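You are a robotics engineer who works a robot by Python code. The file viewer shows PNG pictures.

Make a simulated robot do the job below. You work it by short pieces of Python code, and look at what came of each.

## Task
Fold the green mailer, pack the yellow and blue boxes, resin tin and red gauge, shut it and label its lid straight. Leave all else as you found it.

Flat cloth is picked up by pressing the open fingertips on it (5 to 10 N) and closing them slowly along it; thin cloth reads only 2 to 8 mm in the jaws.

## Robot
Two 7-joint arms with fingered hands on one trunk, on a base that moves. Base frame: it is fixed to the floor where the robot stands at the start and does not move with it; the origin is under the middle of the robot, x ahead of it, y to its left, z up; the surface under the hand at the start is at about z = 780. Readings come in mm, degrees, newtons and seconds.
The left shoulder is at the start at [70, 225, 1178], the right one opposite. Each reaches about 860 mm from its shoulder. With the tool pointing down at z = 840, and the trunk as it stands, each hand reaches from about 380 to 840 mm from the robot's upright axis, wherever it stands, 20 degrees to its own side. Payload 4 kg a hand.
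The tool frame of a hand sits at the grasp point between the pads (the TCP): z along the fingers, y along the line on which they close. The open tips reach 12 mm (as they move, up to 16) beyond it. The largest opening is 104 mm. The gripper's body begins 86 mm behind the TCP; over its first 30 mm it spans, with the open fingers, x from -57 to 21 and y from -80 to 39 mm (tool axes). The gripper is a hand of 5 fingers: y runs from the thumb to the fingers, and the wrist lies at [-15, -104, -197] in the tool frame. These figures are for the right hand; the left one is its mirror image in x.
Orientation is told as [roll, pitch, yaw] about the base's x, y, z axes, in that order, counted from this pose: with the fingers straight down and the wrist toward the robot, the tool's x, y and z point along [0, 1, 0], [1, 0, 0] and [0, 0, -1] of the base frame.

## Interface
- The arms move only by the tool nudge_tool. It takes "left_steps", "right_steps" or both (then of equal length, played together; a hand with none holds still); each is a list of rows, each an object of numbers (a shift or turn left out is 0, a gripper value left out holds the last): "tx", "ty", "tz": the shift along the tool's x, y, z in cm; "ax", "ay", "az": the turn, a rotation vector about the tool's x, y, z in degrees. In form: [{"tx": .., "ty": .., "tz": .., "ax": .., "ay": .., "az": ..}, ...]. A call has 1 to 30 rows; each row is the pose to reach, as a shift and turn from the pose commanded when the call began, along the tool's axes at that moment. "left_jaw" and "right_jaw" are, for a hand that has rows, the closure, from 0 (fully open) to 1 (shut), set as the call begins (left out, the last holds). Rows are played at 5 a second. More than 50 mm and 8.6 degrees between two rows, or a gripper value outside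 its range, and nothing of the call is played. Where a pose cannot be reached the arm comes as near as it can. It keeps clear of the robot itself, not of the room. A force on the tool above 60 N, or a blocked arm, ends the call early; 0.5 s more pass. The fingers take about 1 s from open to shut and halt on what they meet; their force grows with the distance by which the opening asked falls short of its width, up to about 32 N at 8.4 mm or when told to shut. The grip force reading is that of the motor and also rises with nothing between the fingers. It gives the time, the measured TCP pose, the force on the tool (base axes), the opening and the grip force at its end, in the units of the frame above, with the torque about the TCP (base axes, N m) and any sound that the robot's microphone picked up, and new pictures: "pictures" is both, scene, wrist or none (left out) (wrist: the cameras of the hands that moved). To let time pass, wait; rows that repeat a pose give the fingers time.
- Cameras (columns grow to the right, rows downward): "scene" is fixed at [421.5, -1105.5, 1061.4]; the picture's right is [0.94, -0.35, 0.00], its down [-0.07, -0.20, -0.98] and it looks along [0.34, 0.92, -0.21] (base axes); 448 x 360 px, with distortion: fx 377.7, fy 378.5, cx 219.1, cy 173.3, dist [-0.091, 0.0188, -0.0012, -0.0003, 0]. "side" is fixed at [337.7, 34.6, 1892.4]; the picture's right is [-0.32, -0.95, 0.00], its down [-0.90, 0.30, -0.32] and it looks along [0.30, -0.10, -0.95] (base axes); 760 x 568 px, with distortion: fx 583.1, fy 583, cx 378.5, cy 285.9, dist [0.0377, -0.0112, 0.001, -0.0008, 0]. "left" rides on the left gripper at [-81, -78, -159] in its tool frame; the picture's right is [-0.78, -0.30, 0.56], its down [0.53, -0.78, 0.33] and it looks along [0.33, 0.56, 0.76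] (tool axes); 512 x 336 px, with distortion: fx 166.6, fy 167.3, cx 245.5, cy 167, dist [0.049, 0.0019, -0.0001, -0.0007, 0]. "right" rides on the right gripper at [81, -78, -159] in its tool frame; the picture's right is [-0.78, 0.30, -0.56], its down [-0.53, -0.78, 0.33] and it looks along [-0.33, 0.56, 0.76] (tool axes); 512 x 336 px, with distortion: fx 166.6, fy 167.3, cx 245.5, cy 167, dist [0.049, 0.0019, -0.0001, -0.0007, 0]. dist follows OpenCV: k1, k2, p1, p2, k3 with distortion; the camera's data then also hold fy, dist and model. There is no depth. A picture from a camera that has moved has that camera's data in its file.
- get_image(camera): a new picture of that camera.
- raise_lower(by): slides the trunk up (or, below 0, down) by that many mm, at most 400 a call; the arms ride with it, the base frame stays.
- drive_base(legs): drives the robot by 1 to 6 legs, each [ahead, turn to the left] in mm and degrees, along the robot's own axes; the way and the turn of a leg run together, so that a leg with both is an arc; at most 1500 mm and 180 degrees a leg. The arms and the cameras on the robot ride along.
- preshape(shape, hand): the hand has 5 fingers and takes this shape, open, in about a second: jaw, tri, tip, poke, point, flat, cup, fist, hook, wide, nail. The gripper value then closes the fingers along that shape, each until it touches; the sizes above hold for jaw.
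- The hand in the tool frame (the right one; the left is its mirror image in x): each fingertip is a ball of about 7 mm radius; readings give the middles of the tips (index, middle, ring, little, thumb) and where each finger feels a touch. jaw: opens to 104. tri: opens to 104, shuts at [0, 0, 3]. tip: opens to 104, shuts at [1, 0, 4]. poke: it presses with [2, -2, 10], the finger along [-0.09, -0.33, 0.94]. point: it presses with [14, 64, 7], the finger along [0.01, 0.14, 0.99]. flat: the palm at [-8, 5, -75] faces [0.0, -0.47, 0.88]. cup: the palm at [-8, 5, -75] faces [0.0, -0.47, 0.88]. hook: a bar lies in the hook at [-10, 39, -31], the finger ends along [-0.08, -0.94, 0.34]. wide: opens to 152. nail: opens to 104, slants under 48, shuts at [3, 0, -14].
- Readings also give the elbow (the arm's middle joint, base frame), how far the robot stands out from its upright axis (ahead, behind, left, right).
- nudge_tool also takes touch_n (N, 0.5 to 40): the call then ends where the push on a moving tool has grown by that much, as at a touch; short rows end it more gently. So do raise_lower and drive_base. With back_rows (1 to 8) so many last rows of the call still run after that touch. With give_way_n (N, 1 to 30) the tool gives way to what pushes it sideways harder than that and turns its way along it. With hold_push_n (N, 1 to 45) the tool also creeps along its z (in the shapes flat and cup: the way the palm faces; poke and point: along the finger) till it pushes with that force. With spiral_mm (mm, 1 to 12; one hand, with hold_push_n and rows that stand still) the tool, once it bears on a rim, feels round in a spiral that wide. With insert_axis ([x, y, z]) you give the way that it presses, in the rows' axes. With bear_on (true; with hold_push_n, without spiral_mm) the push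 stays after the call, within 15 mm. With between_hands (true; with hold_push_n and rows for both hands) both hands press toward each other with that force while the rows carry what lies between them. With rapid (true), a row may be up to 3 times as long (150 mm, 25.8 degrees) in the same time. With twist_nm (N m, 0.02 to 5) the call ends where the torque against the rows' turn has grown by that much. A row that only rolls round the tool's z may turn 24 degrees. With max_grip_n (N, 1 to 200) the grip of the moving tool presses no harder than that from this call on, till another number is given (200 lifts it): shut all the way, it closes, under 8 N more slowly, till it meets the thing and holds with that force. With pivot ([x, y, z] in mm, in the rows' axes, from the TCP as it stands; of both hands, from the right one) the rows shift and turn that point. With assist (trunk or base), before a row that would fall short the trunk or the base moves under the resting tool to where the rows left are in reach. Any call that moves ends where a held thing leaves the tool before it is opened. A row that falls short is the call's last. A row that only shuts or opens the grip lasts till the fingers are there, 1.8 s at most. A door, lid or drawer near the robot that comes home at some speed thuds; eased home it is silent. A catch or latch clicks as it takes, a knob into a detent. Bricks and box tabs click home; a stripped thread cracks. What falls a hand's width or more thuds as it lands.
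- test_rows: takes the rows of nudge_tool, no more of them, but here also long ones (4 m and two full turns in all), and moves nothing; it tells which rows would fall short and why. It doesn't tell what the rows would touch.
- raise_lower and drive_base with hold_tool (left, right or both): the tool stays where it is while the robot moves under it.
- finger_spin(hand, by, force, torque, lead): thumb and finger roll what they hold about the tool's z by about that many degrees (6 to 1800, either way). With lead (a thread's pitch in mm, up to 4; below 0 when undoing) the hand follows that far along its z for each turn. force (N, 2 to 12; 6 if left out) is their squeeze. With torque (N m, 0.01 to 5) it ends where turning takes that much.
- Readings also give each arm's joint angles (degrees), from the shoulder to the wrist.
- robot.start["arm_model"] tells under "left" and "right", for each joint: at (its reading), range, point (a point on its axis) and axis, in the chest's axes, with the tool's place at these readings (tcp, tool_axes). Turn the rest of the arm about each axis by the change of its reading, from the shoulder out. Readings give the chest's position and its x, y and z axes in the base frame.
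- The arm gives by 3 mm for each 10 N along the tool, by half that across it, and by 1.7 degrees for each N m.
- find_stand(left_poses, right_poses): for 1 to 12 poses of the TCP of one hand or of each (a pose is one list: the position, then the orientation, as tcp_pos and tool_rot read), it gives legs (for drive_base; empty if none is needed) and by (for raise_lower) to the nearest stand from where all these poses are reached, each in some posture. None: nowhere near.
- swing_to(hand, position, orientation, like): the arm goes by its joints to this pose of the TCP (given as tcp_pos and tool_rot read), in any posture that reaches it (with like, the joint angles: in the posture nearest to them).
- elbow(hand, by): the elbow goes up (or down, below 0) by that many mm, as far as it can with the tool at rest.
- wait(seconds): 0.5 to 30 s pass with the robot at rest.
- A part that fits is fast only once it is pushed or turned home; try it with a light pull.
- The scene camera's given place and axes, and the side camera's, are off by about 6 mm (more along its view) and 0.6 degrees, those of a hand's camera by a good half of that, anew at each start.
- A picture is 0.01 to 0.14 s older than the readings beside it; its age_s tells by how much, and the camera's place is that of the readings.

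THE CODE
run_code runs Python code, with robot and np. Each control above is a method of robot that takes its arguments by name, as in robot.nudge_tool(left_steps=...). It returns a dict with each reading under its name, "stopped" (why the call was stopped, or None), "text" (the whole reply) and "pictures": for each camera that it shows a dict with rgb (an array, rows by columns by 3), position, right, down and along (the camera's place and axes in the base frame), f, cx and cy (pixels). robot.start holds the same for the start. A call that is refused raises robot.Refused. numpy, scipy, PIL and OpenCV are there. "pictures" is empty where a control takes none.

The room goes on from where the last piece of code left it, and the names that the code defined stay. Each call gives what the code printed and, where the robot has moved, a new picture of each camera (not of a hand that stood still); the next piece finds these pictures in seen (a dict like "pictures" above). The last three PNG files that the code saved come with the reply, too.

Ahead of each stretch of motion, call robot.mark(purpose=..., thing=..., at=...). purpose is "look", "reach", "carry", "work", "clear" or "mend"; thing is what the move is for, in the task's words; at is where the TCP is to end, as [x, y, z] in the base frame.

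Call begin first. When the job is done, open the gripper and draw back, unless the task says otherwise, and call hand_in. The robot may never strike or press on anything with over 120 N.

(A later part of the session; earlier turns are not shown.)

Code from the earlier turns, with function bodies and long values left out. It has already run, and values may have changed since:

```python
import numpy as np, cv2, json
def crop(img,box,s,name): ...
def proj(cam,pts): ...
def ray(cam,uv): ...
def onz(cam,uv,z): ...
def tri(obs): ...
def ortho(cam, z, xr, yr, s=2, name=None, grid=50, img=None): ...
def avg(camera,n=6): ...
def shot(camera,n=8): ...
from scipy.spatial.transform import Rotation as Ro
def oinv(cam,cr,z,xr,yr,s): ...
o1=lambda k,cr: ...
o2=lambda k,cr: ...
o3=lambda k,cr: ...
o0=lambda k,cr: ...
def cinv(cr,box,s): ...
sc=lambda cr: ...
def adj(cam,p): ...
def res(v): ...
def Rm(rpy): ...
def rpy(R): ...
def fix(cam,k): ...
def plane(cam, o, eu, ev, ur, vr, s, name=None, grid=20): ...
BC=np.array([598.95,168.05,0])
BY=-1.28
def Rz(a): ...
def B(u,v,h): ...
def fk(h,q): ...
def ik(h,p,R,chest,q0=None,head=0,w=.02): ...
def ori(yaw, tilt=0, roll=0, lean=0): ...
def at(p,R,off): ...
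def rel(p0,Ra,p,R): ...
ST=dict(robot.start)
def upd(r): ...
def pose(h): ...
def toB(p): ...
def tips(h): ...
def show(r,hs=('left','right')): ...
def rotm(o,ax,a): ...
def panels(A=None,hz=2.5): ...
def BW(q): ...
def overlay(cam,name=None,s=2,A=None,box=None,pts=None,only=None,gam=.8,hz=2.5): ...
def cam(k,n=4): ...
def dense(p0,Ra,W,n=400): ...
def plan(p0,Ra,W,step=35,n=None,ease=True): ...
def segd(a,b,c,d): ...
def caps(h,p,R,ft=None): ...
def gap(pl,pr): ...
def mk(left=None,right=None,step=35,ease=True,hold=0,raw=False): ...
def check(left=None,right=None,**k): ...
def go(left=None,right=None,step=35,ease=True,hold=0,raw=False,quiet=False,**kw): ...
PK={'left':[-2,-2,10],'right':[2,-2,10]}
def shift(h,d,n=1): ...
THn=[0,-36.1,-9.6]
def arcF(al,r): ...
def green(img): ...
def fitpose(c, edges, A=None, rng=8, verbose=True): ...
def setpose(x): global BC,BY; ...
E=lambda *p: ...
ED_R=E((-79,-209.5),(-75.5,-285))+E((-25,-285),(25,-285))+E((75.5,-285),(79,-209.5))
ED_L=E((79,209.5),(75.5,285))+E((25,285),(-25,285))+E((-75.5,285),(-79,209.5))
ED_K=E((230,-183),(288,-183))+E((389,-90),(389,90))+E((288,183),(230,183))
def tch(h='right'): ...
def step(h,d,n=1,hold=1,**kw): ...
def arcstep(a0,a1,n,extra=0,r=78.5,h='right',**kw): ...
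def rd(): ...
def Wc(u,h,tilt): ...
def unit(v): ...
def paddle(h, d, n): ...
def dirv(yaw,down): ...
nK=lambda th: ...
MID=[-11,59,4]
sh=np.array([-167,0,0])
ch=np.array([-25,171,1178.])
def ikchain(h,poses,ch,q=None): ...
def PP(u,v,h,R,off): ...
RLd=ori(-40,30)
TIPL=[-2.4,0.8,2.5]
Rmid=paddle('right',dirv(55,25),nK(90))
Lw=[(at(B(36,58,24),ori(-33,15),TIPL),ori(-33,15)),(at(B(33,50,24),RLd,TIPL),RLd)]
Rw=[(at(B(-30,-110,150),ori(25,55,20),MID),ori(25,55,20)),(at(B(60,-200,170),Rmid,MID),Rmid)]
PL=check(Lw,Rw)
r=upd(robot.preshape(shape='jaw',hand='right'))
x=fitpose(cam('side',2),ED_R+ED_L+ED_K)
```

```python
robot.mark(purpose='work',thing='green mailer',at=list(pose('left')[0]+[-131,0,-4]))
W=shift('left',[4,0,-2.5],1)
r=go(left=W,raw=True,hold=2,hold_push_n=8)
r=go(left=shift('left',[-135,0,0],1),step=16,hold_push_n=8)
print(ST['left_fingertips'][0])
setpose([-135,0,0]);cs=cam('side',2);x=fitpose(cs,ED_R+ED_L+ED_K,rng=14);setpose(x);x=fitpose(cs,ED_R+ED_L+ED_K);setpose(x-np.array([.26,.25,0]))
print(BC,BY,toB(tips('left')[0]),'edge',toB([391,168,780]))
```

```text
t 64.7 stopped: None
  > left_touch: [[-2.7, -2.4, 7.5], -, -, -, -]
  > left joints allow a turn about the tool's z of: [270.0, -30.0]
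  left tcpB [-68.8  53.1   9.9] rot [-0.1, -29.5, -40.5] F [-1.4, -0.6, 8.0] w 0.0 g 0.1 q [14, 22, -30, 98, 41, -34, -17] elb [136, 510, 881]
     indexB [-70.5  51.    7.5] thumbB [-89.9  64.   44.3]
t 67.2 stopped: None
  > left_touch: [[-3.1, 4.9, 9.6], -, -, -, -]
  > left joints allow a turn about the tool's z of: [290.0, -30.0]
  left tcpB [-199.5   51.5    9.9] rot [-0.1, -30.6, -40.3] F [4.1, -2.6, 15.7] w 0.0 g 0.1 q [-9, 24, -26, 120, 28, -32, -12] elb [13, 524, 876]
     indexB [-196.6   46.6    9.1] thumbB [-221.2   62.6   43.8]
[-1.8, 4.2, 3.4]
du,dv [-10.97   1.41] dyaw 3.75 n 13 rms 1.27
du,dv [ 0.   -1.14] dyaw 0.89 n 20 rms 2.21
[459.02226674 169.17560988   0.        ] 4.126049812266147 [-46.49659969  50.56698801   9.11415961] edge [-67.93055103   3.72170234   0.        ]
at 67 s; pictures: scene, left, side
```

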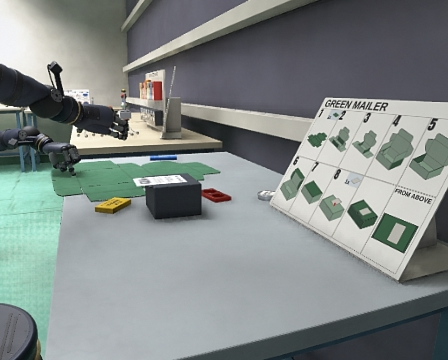

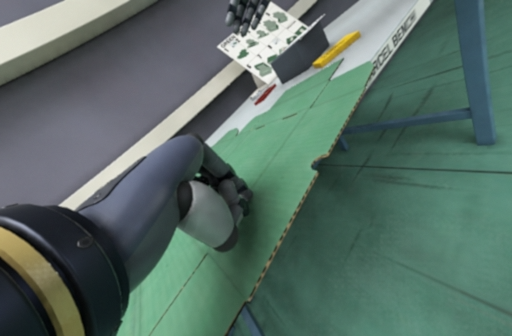

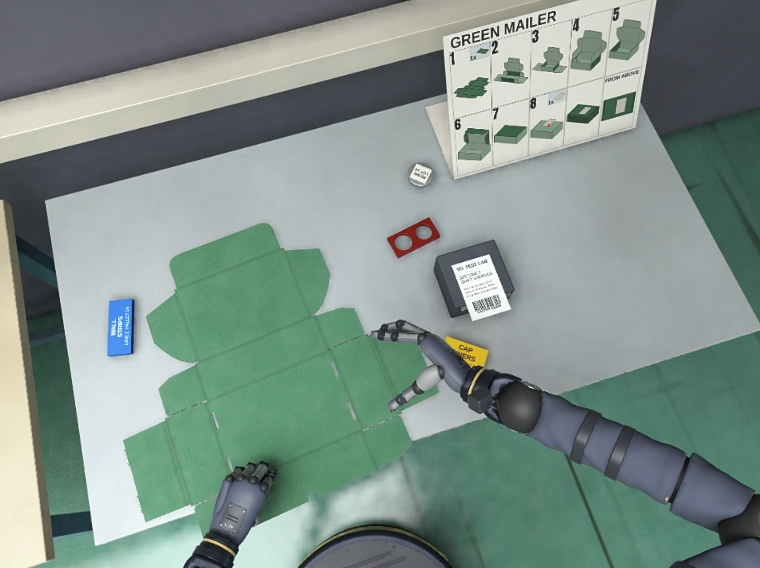

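```python
def pose_from(c,pairs):
    global BC,BY
    Q=np.array([q[:2] for q,uv in pairs],float);Wp=np.array([onz(c,np.array(uv,float),780+q[2])[:2] for q,uv in pairs])
    qc,wc=Q.mean(0),Wp.mean(0);H=(Q-qc).T@(Wp-wc);a=np.arctan2(H[0,1]-H[1,0],H[0,0]+H[1,1])
    BY=np.degrees(a);BC=np.r_[wc-Rz(BY)[:2,:2]@qc,0];print('pose',BC.round(1),round(BY,2),'res',np.abs(Wp-(Q@Rz(BY)[:2,:2].T+BC[:2])).max().round(1))
pose_from(cs,[((75.5,285,2.5),(123.5,441)),((-75.5,285,2.5),(146,522)),((288,183,2.5),(146.5,316)),((288,-183,2.5),(320.5,249))])
for i in range(2): x=fitpose(cs,ED_R+ED_L+ED_K);setpose(x)
print(BC,BY,toB(tips('left')[0]),'edge',toB([398,540,780]),toB([391,168,780]),toB([385.5,-120,780]))
overlay(cs,'a.png',2.4,box=(60,190,560,568))
```

```text
pose [503.6 170.9   0. ] 4.44 res 1.0
du,dv [2.53 1.12] dyaw 0.2 n 72 rms 0.32
du,dv [0.11 0.05] dyaw 0.01 n 72 rms 0.29
[506.16631399 172.24224862   0.        ] 4.656677972413566 [-93.2636932   51.76629758   9.11415961] edge [-77.95288104 375.32527696   0.        ] [-115.1305631     5.12152231    0.        ] [-143.99366366 -281.48128896    0.        ]
at 67 s; pictures: a.png
```

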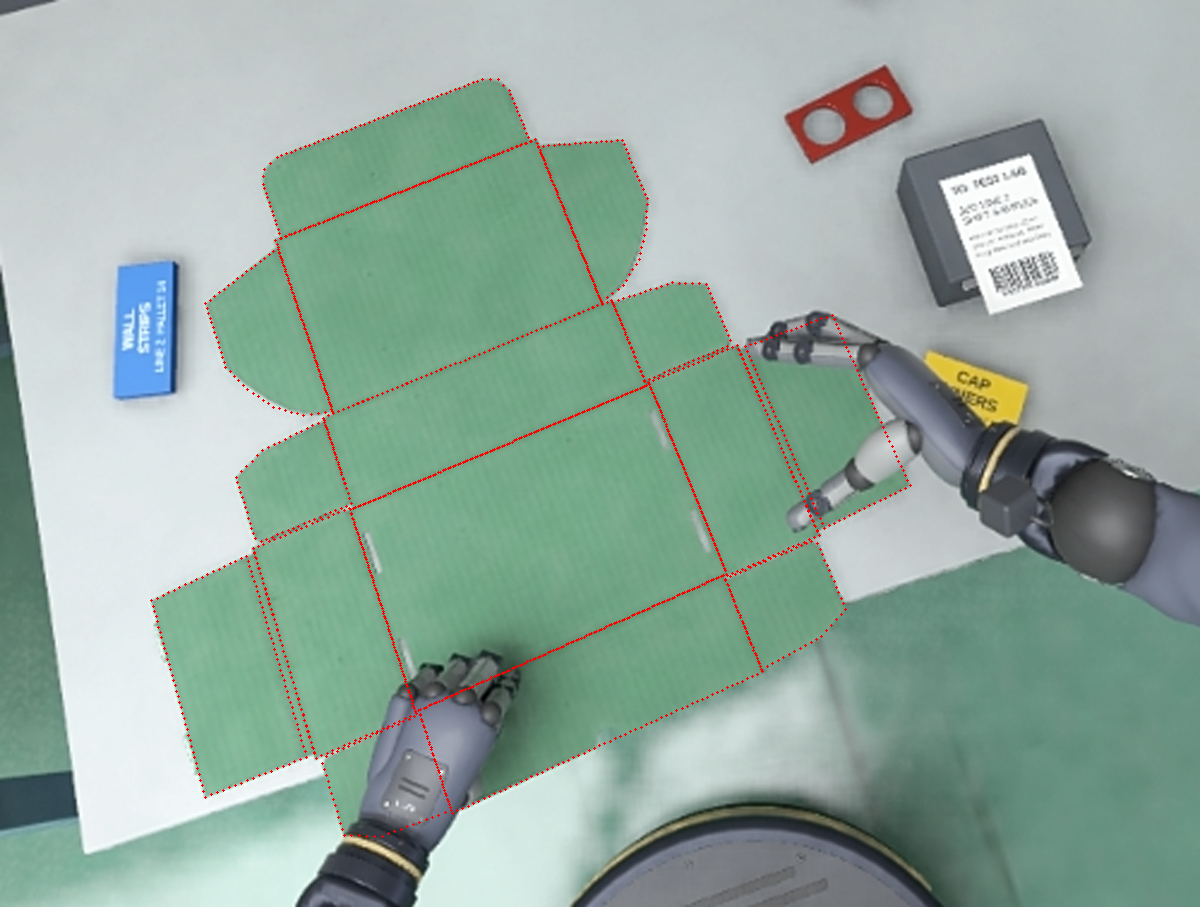

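```python
THL=[0.5,-59.8,1.4];IXL=[-5.7,57.8,3.4]
RL2=ori(-87.4,2.1,0,25)
W=[(pose('left')[0]+[5,0,32],ori(-50,25,0,5)),(at(B(-70,95,32),RL2,THL),RL2)]
check(left=W)
for n,o in(('th',THL),('ix',IXL),('mid',[10.5,58.7,2.9])): print(n,toB(W[-1][0]+RL2@np.array(o)).round(1))
```

```text
rows 8 hand gap (181.9, 'palm1', 'thumb')
every row is in reach
left fingertips at the last pose, as now bent (base frame): [[433.0, 199.0, 799.0], [421.0, 207.0, 850.0], [431.0, 211.0, 864.0], [441.0, 214.0, 874.0], [410.0, 204.0, 838.0]]
th [-70.  95.  32.]
ix [-71.3 -22.8  31.5]
mid [-56.8 -23.   38.8]
at 67 s; pictures: scene, side
```

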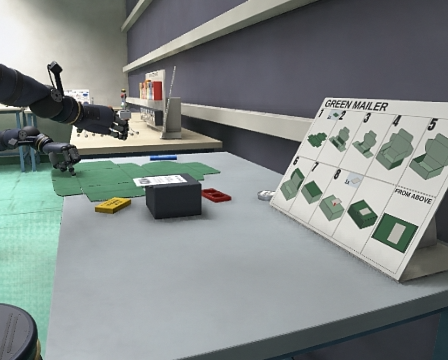

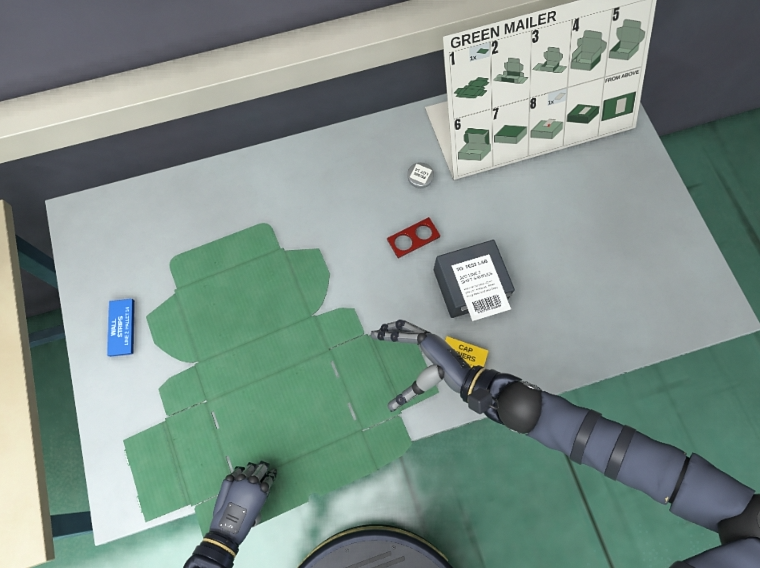

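```python
robot.mark(purpose='mend',thing='green mailer',at=list(at(B(-70,95,10),RL2,THL)))
go(left=W)
if toB(pose('left')[0])[2]>20:
    r=upd(robot.preshape(shape='jaw',hand='left'));show(r,('left',))
    print(ST['left_fingertips'])
    Wd=[(at(B(-70,95,h),RL2,THL),RL2) for h in (18,14,12,10,8,6,4)]
    r=go(left=Wd,raw=True,touch_n=6)
    print(ST['left_fingertips'])
x=fitpose(cam('side',2),ED_R+ED_L+ED_K)
```

```text
t 69.3 stopped: None
  > left joints allow a turn about the tool's z of: [230.0, -70.0]
  left tcpB [-71.1  36.8  22.5] rot [23.8, -0.7, -83.9] F [0.0, -1.0, -0.2] w 0.0 g 0.2 q [24, 29, -48, 115, 39, -63, -36] elb [178, 545, 914]
     indexB [-72.   35.9  19.5] thumbB [-92.7  39.8  58.1]
t 70.2 stopped: None
  left tcpB [-71.2  36.8  22.4] rot [23.7, -0.9, -83.8] F [-0.7, -0.7, -0.9] w 93.8 g 0.1 q [24, 29, -48, 115, 39, -63, -36] elb [178, 545, 914]
     indexB [-72.4 -14.8  17.2] thumbB [-72.2  92.6  19. ]
[[-4.8, 51.4, 4.5], [10.6, 52.6, 4.5], [27.1, 54.0, -0.1], [42.9, 49.1, -14.9], [-0.5, -55.9, 2.5]]
t 72.3 stopped: stopped in row 7 (left hand): the force on the tool changed by as much as was asked; the commanded pose now lies on the row's line, as far along as the tool got
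  > left_touch: [-, -, -, -, [-1.4, -59.9, 8.3]]
  > left joints allow a turn about the tool's z of: [230.0, -70.0]
  > stopped in row 7 (left hand): the force on the tool changed by as much as was asked; the commanded pose now lies on the row's line, as far along as the tool got
  left tcpB [-68.9  35.4  11.9] rot [25.5, -1.7, -83.8] F [-0.3, 0.8, 2.2] w 104.0 g 0.1 q [22, 29, -48, 115, 37, -60, -37] elb [170, 545, 907]
     indexB [-71.9 -25.8   9.2] thumbB [-68.2  95.2   9.6]
[[-6.1, 61.0, 2.1], [11.4, 58.3, 4.0], [27.7, 59.1, 0.4], [42.4, 56.6, -19.3], [1.9, -59.8, 1.5]]
du,dv [-3.67  2.42] dyaw -0.03 n 72 rms 0.37
at 72 s; pictures: scene, left, side
```

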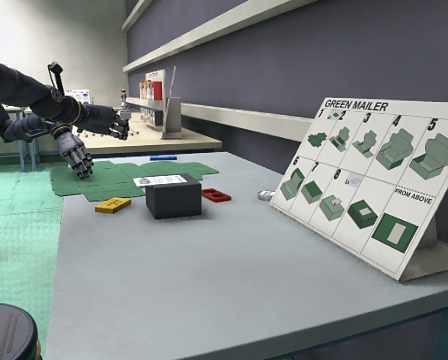

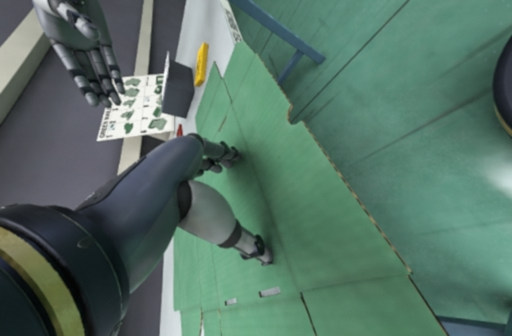

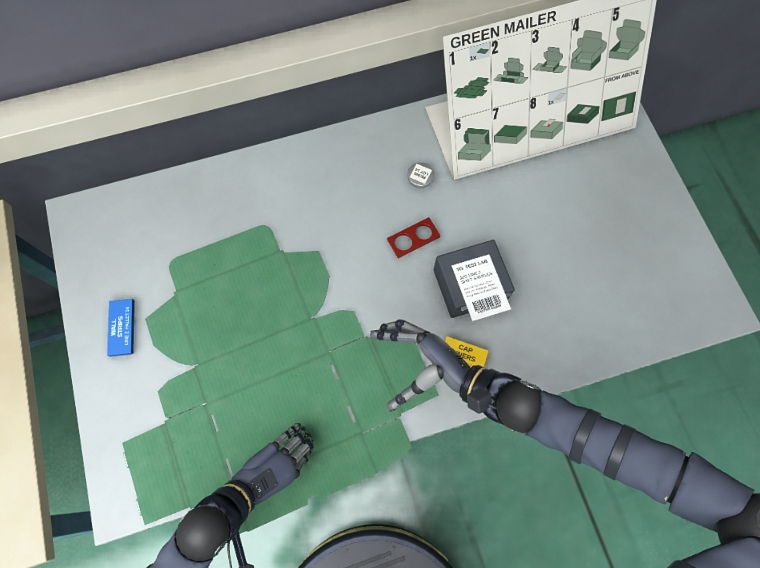

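```python
setpose(x)
def touches(h):
    p,R=pose(h);t=LAST.get(h+'_touch') or []
    return [(i,toB(p+R@np.array(q)).round(1).tolist()) for i,q in enumerate(t) if q is not None]
_upd=upd
def upd(r):
    global LAST
    LAST=r;return _upd(r)
p,R=pose('left')
robot.mark(purpose='work',thing='green mailer',at=list(p+[-66,0,-2]))
R2=R@Ro.from_euler('x',-0.6,degrees=True).as_matrix()
print('index dz',((R2-R)@np.array(IXL))[2])
go(left=[(p+[0,0,-2.2],R2)],raw=True,hold=1);print(touches('left'))
```

```text
index dz 0.5471969609928573
t 73.2 stopped: None
  > left_touch: [[-9.2, 57.7, 9.3], -, -, -, [-2.4, -66.5, 6.7]]
  > left joints allow a turn about the tool's z of: [230.0, -70.0]
  left tcpB [-65.3  32.8  11.8] rot [25.3, -2.0, -83.7] F [-1.1, -1.5, 5.8] w 97.2 g 0.0 q [22, 30, -48, 114, 37, -59, -37] elb [170, 546, 910]
     indexB [-67.7 -25.    8.7] thumbB [-65.8  93.1   8.7]
[(0, [-67.9, -25.4, 1.5]), (4, [-66.5, 99.0, 2.4])]
at 73 s; pictures: scene, left, side
```

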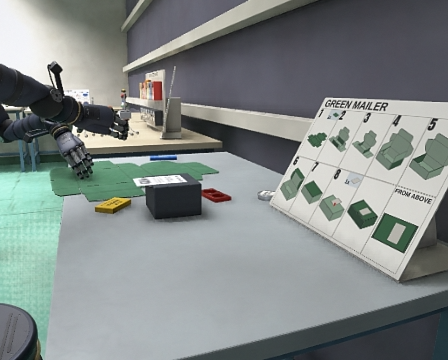

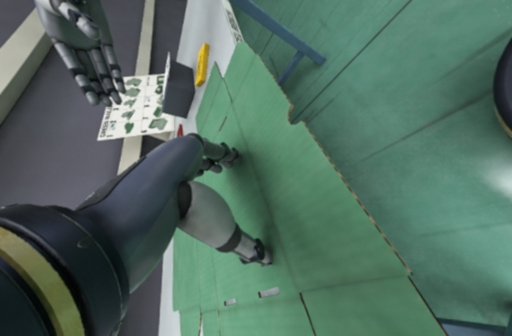

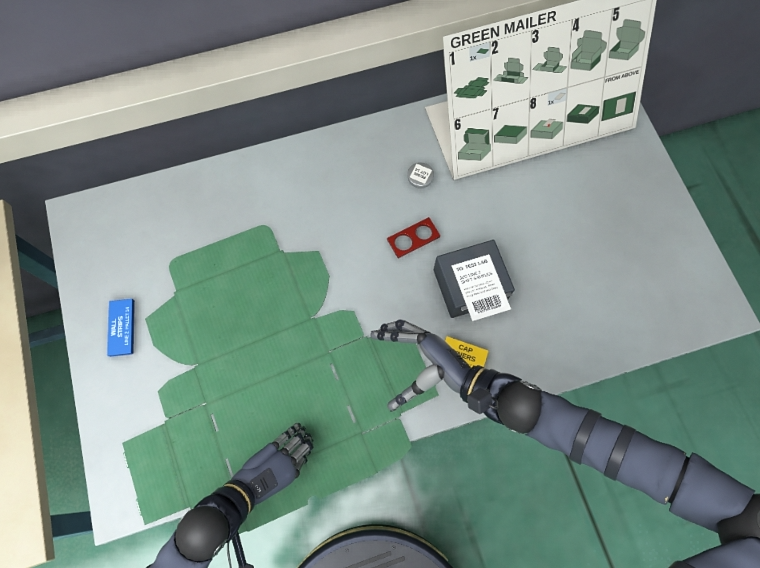

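```python
def carry(h,dxy,dyaw,n,dz=0):
    p,R=pose(h);out=[]
    for i in range(n):
        f=(i+1)/n;Q=Rz(dyaw*f);out.append((BC+Q@(p-BC)+np.array([dxy[0],dxy[1],dz])*f,Q@R))
    return out
def refit(edges=None,dxy=(0,0),dyaw=0,n=2,rng=(14,8,8)):
    global BC,BY,cs
    BC=BC+[dxy[0],dxy[1],0];BY+=dyaw;cs=cam('side',n)
    for g in rng: x=fitpose(cs,edges or ED_R+ED_L+ED_K,rng=g,verbose=(g==rng[-1]));setpose(x)
    print('pose',BC.round(1),round(BY,2),'table edge u',toB([393,268,780])[0].round(1),toB([389,68,780])[0].round(1))
go(left=carry('left',(-38,0),-4.2,6),raw=True)
refit(dxy=(-32,0),dyaw=-3);print(touches('left'),ST['left_fingertips'])
overlay(cs,'a.png',2.4,box=(60,190,560,568))
```

```text
t 76.8 stopped: None
  > left_touch: [-, -, -, -, [-4.2, -62.9, 8.1]]
  > left joints allow a turn about the tool's z of: [230.0, -70.0]
  left tcpB [-99.6  39.3  12.9] rot [25.9, -1.9, -88.2] F [1.9, 1.2, 6.8] w 91.8 g 0.0 q [19, 33, -49, 120, 38, -58, -39] elb [150, 567, 916]
     indexB [-106.   -19.7    8.7] thumbB [-96.3  95.2   9.8]
du,dv [1.26 0.72] dyaw 0.24 n 24 rms 1.74
du,dv [0.26 0.31] dyaw 0.07 n 24 rms 1.44
pose [478.3 174.1   0. ] 2.38 table edge u -81.3 -93.6
[(4, [-76.6, 97.2, 1.7])] [[-5.9, 59.1, 4.0], [11.4, 58.3, 4.0], [27.7, 59.1, 0.4], [42.4, 56.6, -19.3], [-0.1, -56.1, 1.3]]
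at 77 s; pictures: scene, left, side, a.png
```

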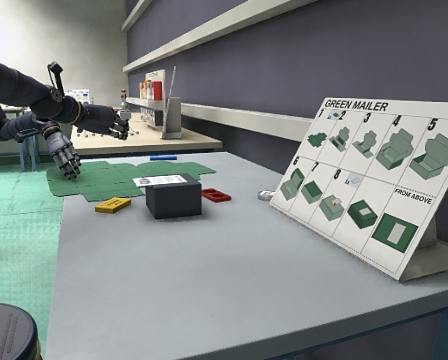

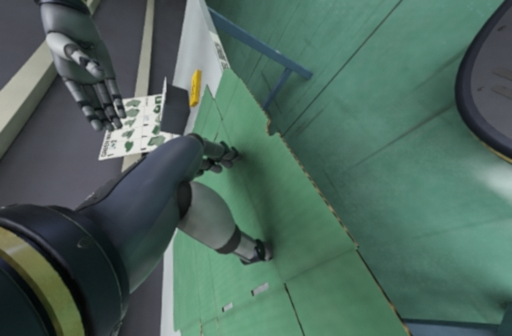

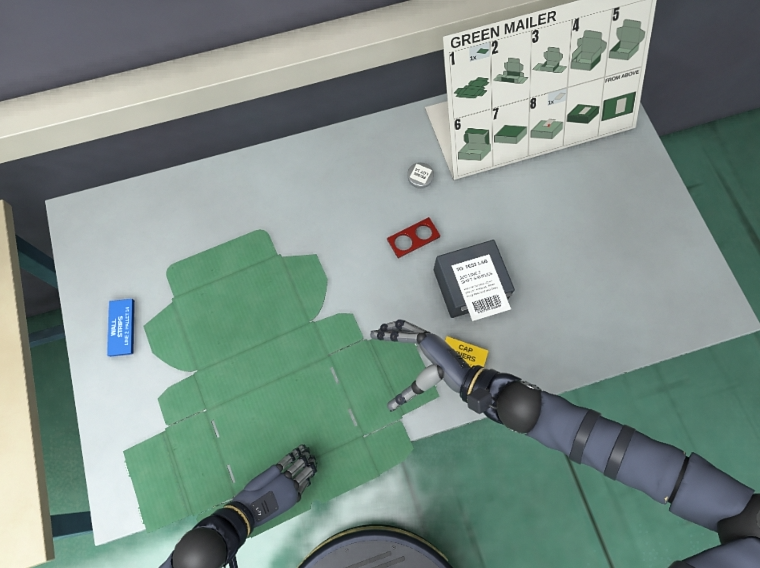

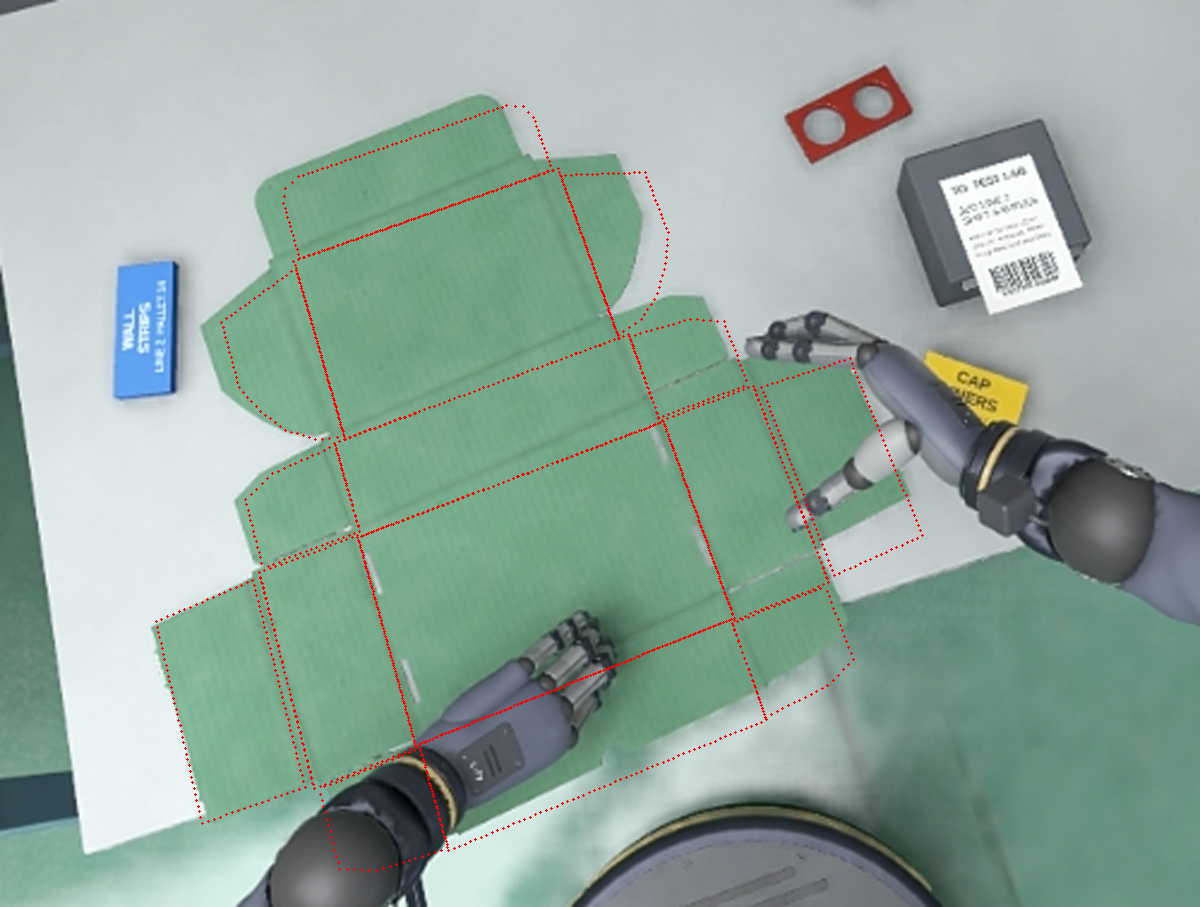

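```python
pose_from(cs,[((75.5,285,2.5),(123.5,451)),((288,183,2.5),(144,326)),((288,-183,2.5),(317,254))])
refit(rng=(8,8,8))
MIDL=[10.5,58.7,3.2]
RL3=ori(-17,12,0,-1)
W=[(pose('left')[0]+[-3,3,22],ori(-78,3,0,20)),(at(B(-66,-22,34),ori(-28,3,0,2),MIDL),ori(-28,3,0,2)),(at(B(-64,-28,17),RL3,MIDL),RL3)]
PL=check(left=W)
for p,R in PL['left']: print([toB(p+R@np.array(o)).round().tolist() for o in (THL,IXL,MIDL,[28.5,59.4,.2])])
```

```text
pose [491.4 173.4   0. ] 5.77 res 0.6
du,dv [1.54 1.31] dyaw 0.1 n 64 rms 0.87
du,dv [0.11 0.08] dyaw 0.0 n 64 rms 0.7
du,dv [0.   0.01] dyaw -0.0 n 64 rms 0.69
pose [492.9 175.    0. ] 5.87 table edge u -89.8 -114.3
rows 12 hand gap (150.1, 'palm2', 'thumb')
every row is in reach
left fingertips at the last pose, as now bent (base frame): [[428.0, 126.0, 795.0], [431.0, 143.0, 794.0], [434.0, 159.0, 798.0], [431.0, 176.0, 815.0], [317.0, 154.0, 774.0]]
[[-88.0, 101.0, 16.0], [-94.0, -17.0, 17.0], [-79.0, -17.0, 24.0], [-64.0, -18.0, 34.0]]
[[-97.0, 102.0, 28.0], [-88.0, -15.0, 30.0], [-73.0, -14.0, 36.0], [-58.0, -13.0, 45.0]]
[[-106.0, 101.0, 30.0], [-83.0, -14.0, 33.0], [-68.0, -11.0, 39.0], [-53.0, -8.0, 47.0]]
[[-117.0, 96.0, 29.0], [-80.0, -15.0, 34.0], [-65.0, -10.0, 39.0], [-50.0, -5.0, 47.0]]
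[[-129.0, 88.0, 29.0], [-79.0, -18.0, 35.0], [-64.0, -11.0, 39.0], [-50.0, -3.0, 46.0]]
[[-142.0, 77.0, 28.0], [-78.0, -22.0, 35.0], [-65.0, -13.0, 39.0], [-51.0, -4.0, 45.0]]
[[-154.0, 63.0, 28.0], [-78.0, -27.0, 35.0], [-66.0, -16.0, 38.0], [-53.0, -4.0, 44.0]]
[[-164.0, 49.0, 28.0], [-77.0, -31.0, 35.0], [-66.0, -19.0, 37.0], [-55.0, -6.0, 42.0]]
[[-172.0, 34.0, 29.0], [-76.0, -34.0, 34.0], [-67.0, -21.0, 35.0], [-57.0, -6.0, 39.0]]
[[-176.0, 19.0, 25.0], [-73.0, -37.0, 33.0], [-66.0, -23.0, 34.0], [-57.0, -7.0, 37.0]]
[[-178.0, 4.0, 5.0], [-71.0, -41.0, 23.0], [-65.0, -26.0, 24.0], [-58.0, -9.0, 27.0]]
[[-178.0, -4.0, -6.0], [-70.0, -43.0, 17.0], [-64.0, -28.0, 17.0], [-59.0, -11.0, 20.0]]
at 80 s; pictures: scene, side
```

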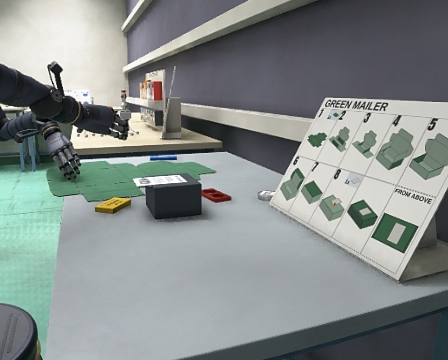

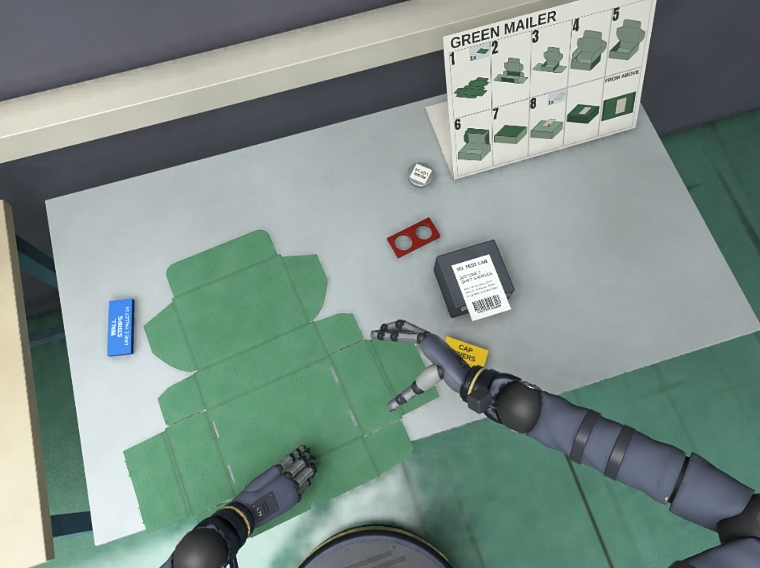

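```python
W=[(pose('left')[0]+[-3,3,22],ori(-78,3,0,20)),(at(B(-66,-45,34),ori(-28,3,0,2),MIDL),ori(-28,3,0,2)),(at(B(-64,-55,17),RL3,MIDL),RL3)]
PL=check(left=W)
robot.mark(purpose='mend',thing='green mailer',at=list(at(B(-64,-55,9),RL3,MIDL)))
go(left=W,left_jaw=0)
r=go(left=shift('left',[0,0,-12],6),raw=True,touch_n=3);print(touches('left'),ST['left_fingertips'])
refit(rng=(8,8))
```

```text
rows 12 hand gap (128.4, 'palm2', 'thumb')
every row is in reach
left fingertips at the last pose, as now bent (base frame): [[431.0, 99.0, 796.0], [434.0, 116.0, 794.0], [437.0, 132.0, 798.0], [434.0, 149.0, 816.0], [320.0, 127.0, 774.0]]
t 84.6 stopped: None
  > left joints allow a turn about the tool's z of: [270.0, -30.0]
  left tcpB [-123.9  -45.1    6.3] rot [-1.5, -11.5, -10.7] F [0.2, 0.4, -0.3] w 95.8 g 0.0 q [5, 6, -56, 116, -26, -79, 45] elb [87, 413, 852]
     indexB [-69.4 -67.6  14.3] thumbB [-179.7  -28.7   -6.4]
t 86.0 stopped: stopped in row 5 (left hand): the force on the tool changed by as much as was asked; the commanded pose now lies on the row's line, as far along as the tool got
  > left_touch: [-, [15.0, 61.6, 11.5], -, -, -]
  > left joints allow a turn about the tool's z of: [270.0, -30.0]
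  > stopped in row 5 (left hand): the force on the tool changed by as much as was asked; the commanded pose now lies on the row's line, as far along as the tool got
  left tcpB [-124.8  -46.8    2.2] rot [-1.6, -11.8, -10.6] F [0.2, 0.5, 1.3] w 95.8 g 0.1 q [5, 6, -56, 115, -26, -78, 45] elb [85, 415, 851]
     indexB [-70.3 -69.1  10.5] thumbB [-180.5  -30.4  -10.8]
[(1, [-60.5, -50.5, 3.1])] [[-5.9, 59.1, 4.0], [10.8, 59.5, 4.3], [27.7, 59.1, 0.4], [42.4, 56.6, -19.3], [-0.1, -59.5, 0.9]]
du,dv [-3.21  1.34] dyaw 0.48 n 64 rms 0.55
du,dv [-0.65 -0.09] dyaw 0.14 n 64 rms 0.45
pose [488.9 175.8   0. ] 6.49 table edge u -84.9 -111.4
at 86 s; pictures: scene, left, side
```

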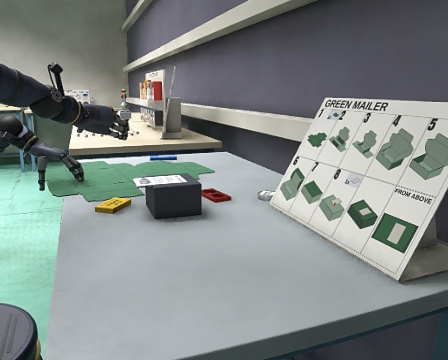

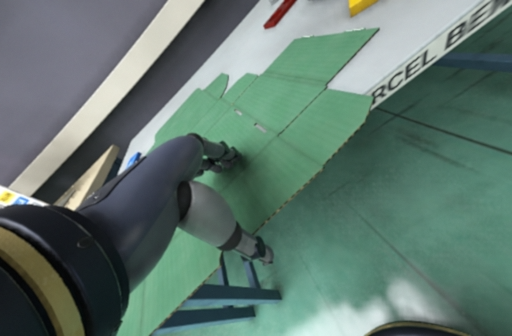

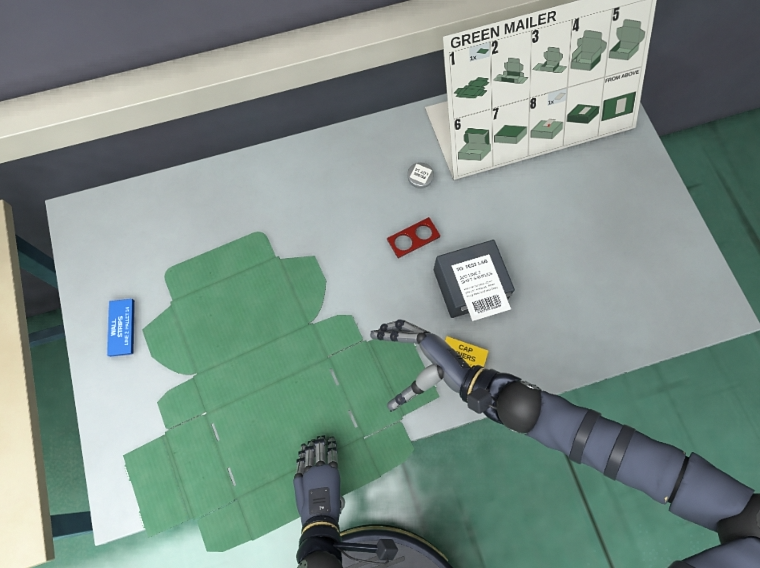

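```python
IXL=[-5.9,59.1,4.0];c=toB(tips('left')[0]);print(c)
Ra_=ori(-14,13,0,4);RL3=ori(-12,15,0,9)
W=[(at(B(c[0],c[1],c[2]+1),Ra_,IXL),Ra_),(at(B(c[0],c[1],c[2]+.5),RL3,IXL),RL3),(at(B(c[0],c[1],c[2]-1.5),RL3,IXL),RL3)]
go(left=W,raw=True,hold=1);print(touches('left'),ST['left_fingertips'])
```

```text
[-67.16953876 -69.67689624  10.53303002]
t 89.0 stopped: None
  > left joints allow a turn about the tool's z of: [270.0, -20.0]
  left tcpB [-121.   -50.9   -2.2] rot [9.4, -14.4, -7.7] F [-0.9, -0.4, -0.1] w 96.1 g 0.1 q [6, 0, -61, 108, -41, -84, 46] elb [87, 378, 851]
     indexB [-65.6 -70.2   7.7] thumbB [-176.7  -36.8  -17.9]
[] [[-5.9, 59.1, 4.0], [11.2, 59.2, 4.3], [27.7, 59.1, 0.4], [42.4, 56.6, -19.3], [-0.1, -59.5, 0.9]]
at 89 s; pictures: scene, left, side
```

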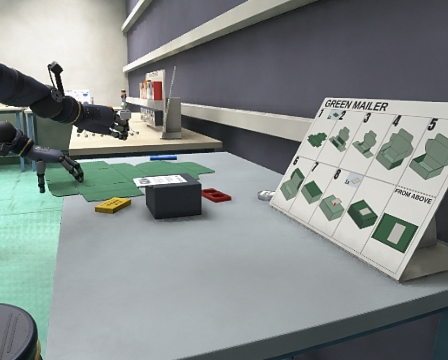

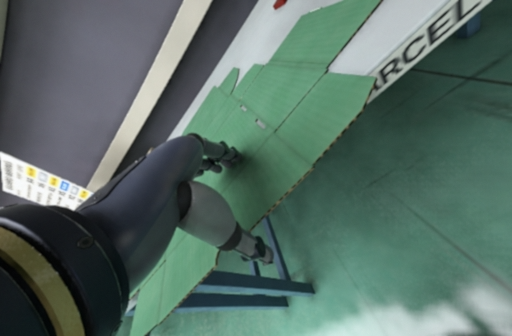

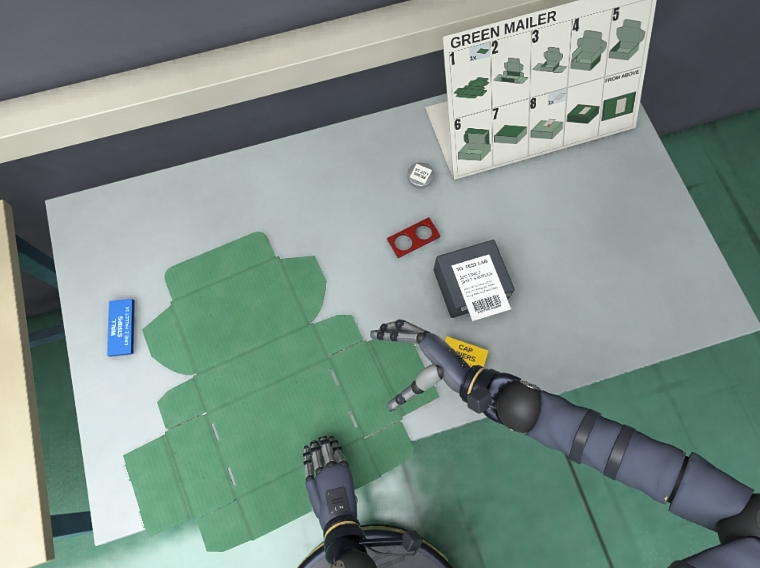

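```python
robot.mark(purpose='work',thing='green mailer',at=list(pose('left')[0]+[-40,14,-2]))
r=upd(robot.nudge_tool(left_steps=[{}]*3,hold_push_n=4));show(r,('left',));print(touches('left'),ST['left_fingertips'][0])
if any(i==0 for i,_ in touches('left')):
    p,R=pose('left');t0=tips('left')[0];n=6
    W=[(t0+np.array([-40,14,0])*(i+1)/n+Rz(-4*(i+1)/n)@(p-t0),Rz(-4*(i+1)/n)@R) for i in range(n)]
    go(left=W,raw=True)
    refit(dxy=(-34,3),dyaw=-4,rng=(20,14,8,8));print(touches('left'),ST['left_fingertips'][0])
    overlay(cs,'a.png',2.4,box=(60,190,560,568))
```

```text
t 89.9 stopped: None
  > left_touch: [[-6.8, 58.2, 7.7], [7.3, 61.4, 11.6], -, -, -]
  > left joints allow a turn about the tool's z of: [270.0, -20.0]
  left tcpB [-120.9  -50.2   -4.1] rot [9.3, -15.0, -7.8] F [-0.1, 0.4, 4.2] w 95.6 g 0.1 q [5, 0, -61, 108, -41, -84, 47] elb [85, 381, 850]
     indexB [-67.3 -70.3   8.5] thumbB [-176.4  -36.   -20.4]
[(0, [-65.6, -69.9, 2.6]), (1, [-58.7, -56.7, 1.9])] [-6.6, 58.3, 1.5]
t 91.5 stopped: None
  > left_touch: [[-5.8, 52.2, 9.5], -, -, -, -]
  > left joints allow a turn about the tool's z of: [280.0, -30.0]
  left tcpB [-155.6  -27.7   -1.2] rot [9.0, -15.4, -11.8] F [2.0, -0.4, 6.3] w 95.0 g 0.0 q [1, 6, -64, 116, -42, -83, 46] elb [58, 416, 847]
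     indexB [-107.5  -49.6    8. ] thumbB [-209.3  -10.   -18.1]
du,dv [ 0.09 -0.08] dyaw 0.02 n 65 rms 0.54
du,dv [ 0. -0.] dyaw 0.0 n 65 rms 0.53
pose [477.6 178.    0. ] 4.79 table edge u -76.8 -97.5
[(0, [-94.0, -54.7, 2.7])] [-6.4, 53.1, 4.1]
at 92 s; pictures: scene, left, side, a.png
```

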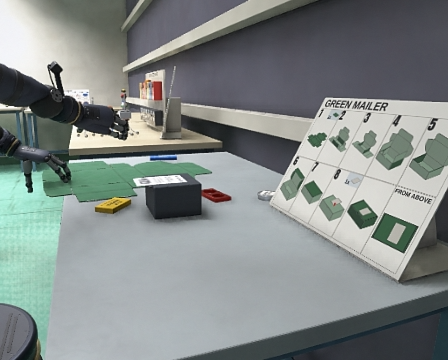

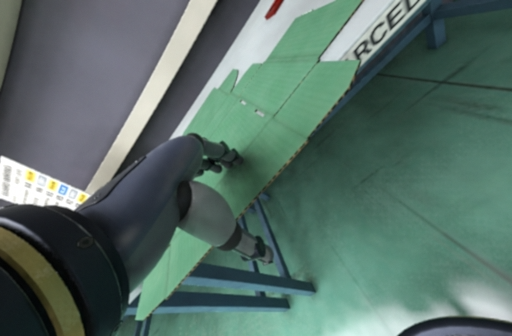

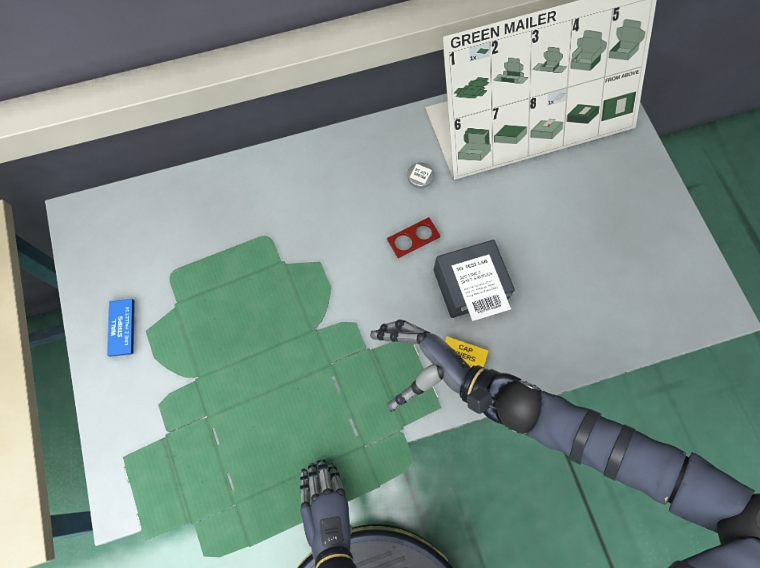

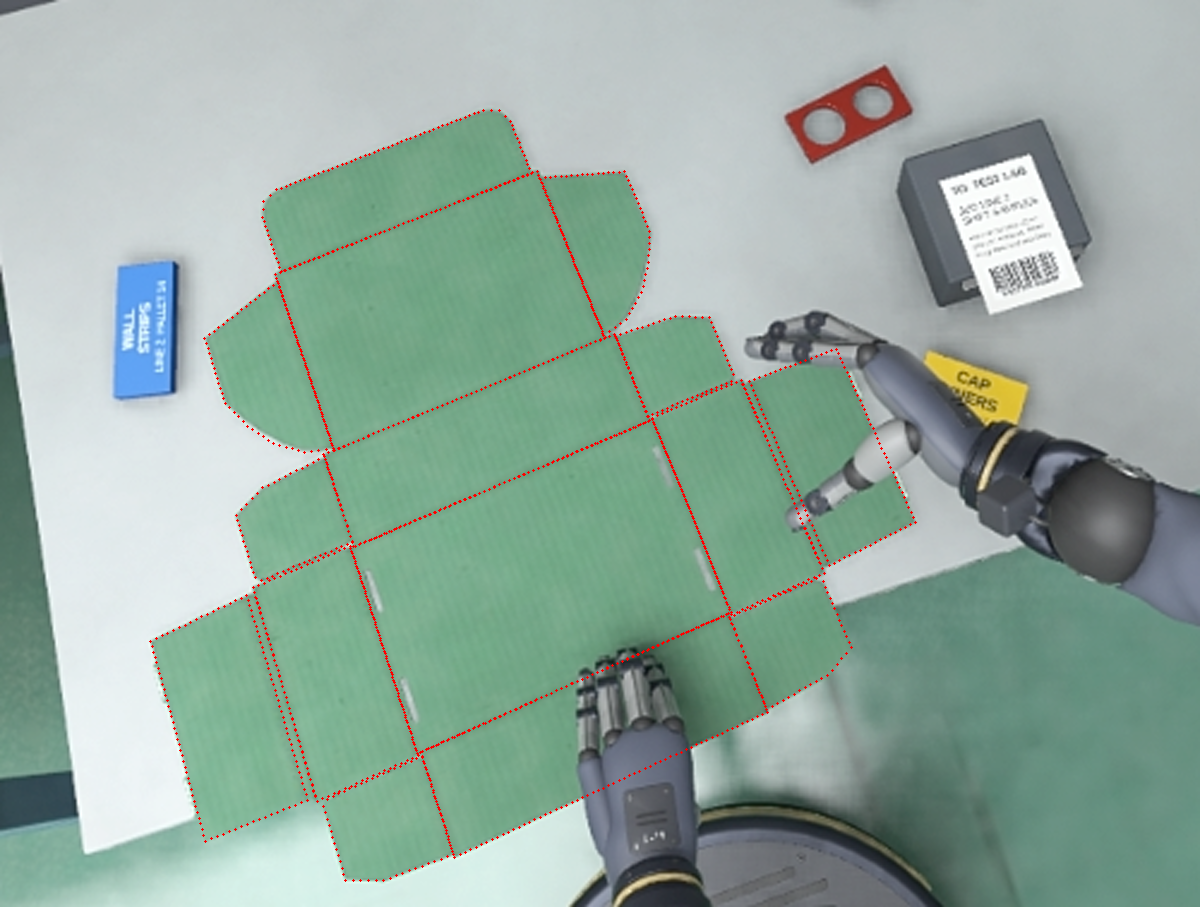

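```python
def pdist(P,poly):
    n=unit(np.cross(poly[1]-poly[0],poly[2]-poly[0]) if np.linalg.norm(np.cross(poly[1]-poly[0],poly[2]-poly[0]))>1e-6 else np.cross(poly[1]-poly[0],poly[-1]-poly[0]))
    dn=(P-poly[0])@n;Q=P-dn[:,None]*n
    sg=[];de=[]
    for a,b in zip(poly,np.roll(poly,-1,0)):
        e=b-a;sg.append(np.cross(e,Q-a)@n);t=np.clip((P-a)@e/(e@e),0,1);de.append(np.linalg.norm(P-a-t[:,None]*e,axis=1))
    sg=np.array(sg);ins=(sg>=0).all(0)|(sg<=0).all(0)
    return np.where(ins,np.abs(dn),np.min(de,0))
FT={'right':{'open':[[6,59,3],[-11,59,4],[-28,60,0],[-43,57,-19],[0,-60,2]],'shut':[[6,7,4],[-11,7,4],[-27,8,0],[-42,10,-12],[0,-8,3]]}}
def ftj(h,c):
    f=(1-c)*np.array(FT['right']['open'],float)+c*np.array(FT['right']['shut'],float)
    return f*np.array([1 if h=='right' else -1,1,1])
def clear(h,p,R,A,ft=None,skip=(),top=3,table=True):
    C=caps(h,p,R,ft);PN=panels(A,1.25);out=[];t=np.linspace(0,1,10)[:,None]
    for k,(a,b,r) in C.items():
        Pw=a+t*(b-a);P=(Pw-BC-[0,0,780])@Rz(BY)
        for n,poly in PN.items():
            if n in skip: continue
            out.append((round(float(pdist(P,poly).min()-r-1.3),1),k,n))
        if table:
            dx=np.maximum(391+(Pw[:,1]-168)*.019-Pw[:,0],0);dz=np.maximum(Pw[:,2]-780,0);out.append((round(float(np.hypot(dx,dz).min()-r),1),k,'table'))
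        for nm,lo,hi in OBST:
            d=np.linalg.norm(np.maximum(np.maximum(np.array(lo)-Pw,Pw-np.array(hi)),0),axis=1).min();out.append((round(float(d-r),1),k,nm))
    return sorted(out)[:top]
OBST=[('dispenser',(581,-312,780),(697,-192,855)),('label',(546,-292,850),(666,-211,856)),('bench',(380,580,0),(1100,1500,820)),('card',(862,-730,780),(1070,-305,1100))]
THR=[0.3,-59.3,1.8]
def polF(al,r,o): a=np.radians(al);return np.array([-81-r*np.cos(a)-o*np.sin(a),1.25+r*np.sin(a)-o*np.cos(a)])
RRf=ori(30,70)
RLh=ori(-35,3);Lh=(at(B(22,50,12),RLh,[0,0,3]),RLh)
for al in (-14,0,20,45,70,90,110,125):
    u,h=polF(al,62,9);p=at(B(u,-72,h),RRf,THR)
    print(al,np.round([u,h]),clear('right',p,RRf,dict(F=max(al,0)),ftj('right',0)),clear('left',*Lh,dict(F=max(al,0)),ftj('left',.9),skip=['base'],top=1,table=False),gap(Lh,(p,RRf)))
```

```text
-14 [-139.  -22.] [(-5.3, 'thumb', 'F'), (7.3, 'thumb0', 'F'), (27.2, 'thumb0', 'eFR')] [(26.5, 'f2b', 'K')] (89.2, 'cam', 'f0b')
0 [-143.   -8.] [(-8.7, 'thumb', 'F'), (19.9, 'thumb0', 'F'), (34.3, 'thumb', 'eFR')] [(26.5, 'f2b', 'K')] (78.8, 'cam', 'f0b')
20 [-142.   14.] [(-7.4, 'thumb', 'F'), (19.7, 'thumb0', 'F'), (34.5, 'thumb', 'eFR')] [(26.5, 'f2b', 'K')] (65.2, 'cam', 'f0b')
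45 [-131.   39.] [(-0.9, 'thumb', 'F'), (23.5, 'thumb0', 'F'), (36.2, 'thumb', 'eFR')] [(26.5, 'f2b', 'K')] (53.6, 'cam', 'f0b')
70 [-111.   56.] [(-1.2, 'thumb', 'F'), (30.2, 'thumb0', 'F'), (38.8, 'thumb', 'eFR')] [(26.5, 'f2b', 'K')] (52.7, 'cam', 'f0b')
90 [-90.  63.] [(-1.4, 'thumb', 'F'), (36.3, 'thumb0', 'F'), (40.6, 'thumb', 'eFR')] [(26.5, 'f2b', 'K')] (59.9, 'cam', 'f0b')
110 [-68.  63.] [(-1.6, 'thumb', 'F'), (41.1, 'thumb', 'eFR'), (42.1, 'thumb0', 'F')] [(23.3, 'thumb0', 'F')] (69.0, 'cam', 'f0a')
125 [-53.  57.] [(-1.8, 'thumb', 'F'), (41.2, 'thumb', 'eFR'), (44.9, 'thumb', 'base')] [(4.2, 'thumb0', 'F')] (74.5, 'cam', 'f0a')
at 92 s; pictures: none, as the robot has not moved
```

```python
pl,Rl=pose('left')
Lw=[(pl+[0,4,40],ori(-18,8,0,5)),(at(B(0,35,48),RLh,[0,0,3]),RLh),(at(B(22,50,20),RLh,[0,0,3]),RLh)]
Ra_=ori(38,55,25)
Rw=[(at(B(-120,-175,120),Ra_,THR),Ra_),(at(B(-192,-105,15),ori(32,68,5),THR),ori(32,68,5)),(at(B(-180,-78,-25),RRf,THR),RRf)]
PL=check(Lw,Rw,step=30)
for a,b in zip(PL['left'],PL['right']): print(clear('left',*a,{},ftj('left',0),top=1),clear('right',*b,{},ftj('right',0),top=1),gap(a,b))
```

```text
rows 15 hand gap (100.2, 'cam', 'f0b')
every row is in reach
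left fingertips at the last pose, as now bent (base frame): [[537.0, 198.0, 796.0], [551.0, 209.0, 796.0], [559.0, 223.0, 800.0], [564.0, 239.0, 819.0], [443.0, 259.0, 794.0]]
right fingertips at the last pose, as now bent (base frame): [[334.0, 114.0, 864.0], [345.0, 101.0, 865.0], [352.0, 86.0, 866.0], [345.0, 62.0, 870.0], [303.0, 85.0, 754.0]]
[(7.7, 'f0b', 'F')] [(134.6, 'f3a', 'dispenser')] (155.7, 'palm2', 'thumb')
[(22.6, 'f0b', 'F')] [(143.9, 'f3a', 'dispenser')] (141.2, 'palm2', 'thumb')
[(32.9, 'f0b', 'F')] [(144.9, 'thumb', 'sR')] (130.7, 'palm2', 'thumb')
[(33.4, 'thumb', 'F')] [(136.7, 'thumb', 'eFR')] (126.0, 'palm2', 'thumb')
[(27.6, 'thumb', 'F')] [(128.4, 'thumb', 'eFR')] (124.5, 'palm2', 'thumb')
[(27.7, 'thumb', 'F')] [(119.9, 'thumb', 'eFR')] (118.2, 'cam', 'cam')
[(29.3, 'thumb', 'F')] [(111.5, 'thumb', 'eFR')] (116.2, 'cam', 'cam')
[(30.6, 'thumb', 'F')] [(99.8, 'thumb', 'eFR')] (130.5, 'cam', 'cam')
[(31.7, 'thumb', 'F')] [(82.9, 'thumb', 'eFR')] (122.8, 'cam', 'f0a')
[(32.6, 'thumb', 'F')] [(65.5, 'thumb', 'eFR')] (108.3, 'cam', 'f0b')
[(33.5, 'thumb', 'base')] [(49.8, 'thumb', 'F')] (100.2, 'cam', 'f0b')
[(34.2, 'thumb', 'base')] [(36.2, 'thumb', 'F')] (105.8, 'cam', 'f0b')
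[(27.7, 'thumb', 'base')] [(23.8, 'thumb', 'F')] (111.0, 'cam', 'f0b')
[(13.6, 'thumb', 'base')] [(20.7, 'thumb', 'F')] (109.3, 'cam', 'f0b')
[(6.3, 'thumb', 'base')] [(24.4, 'thumb', 'F')] (108.3, 'cam', 'f0b')
at 94 s; pictures: scene, side
```

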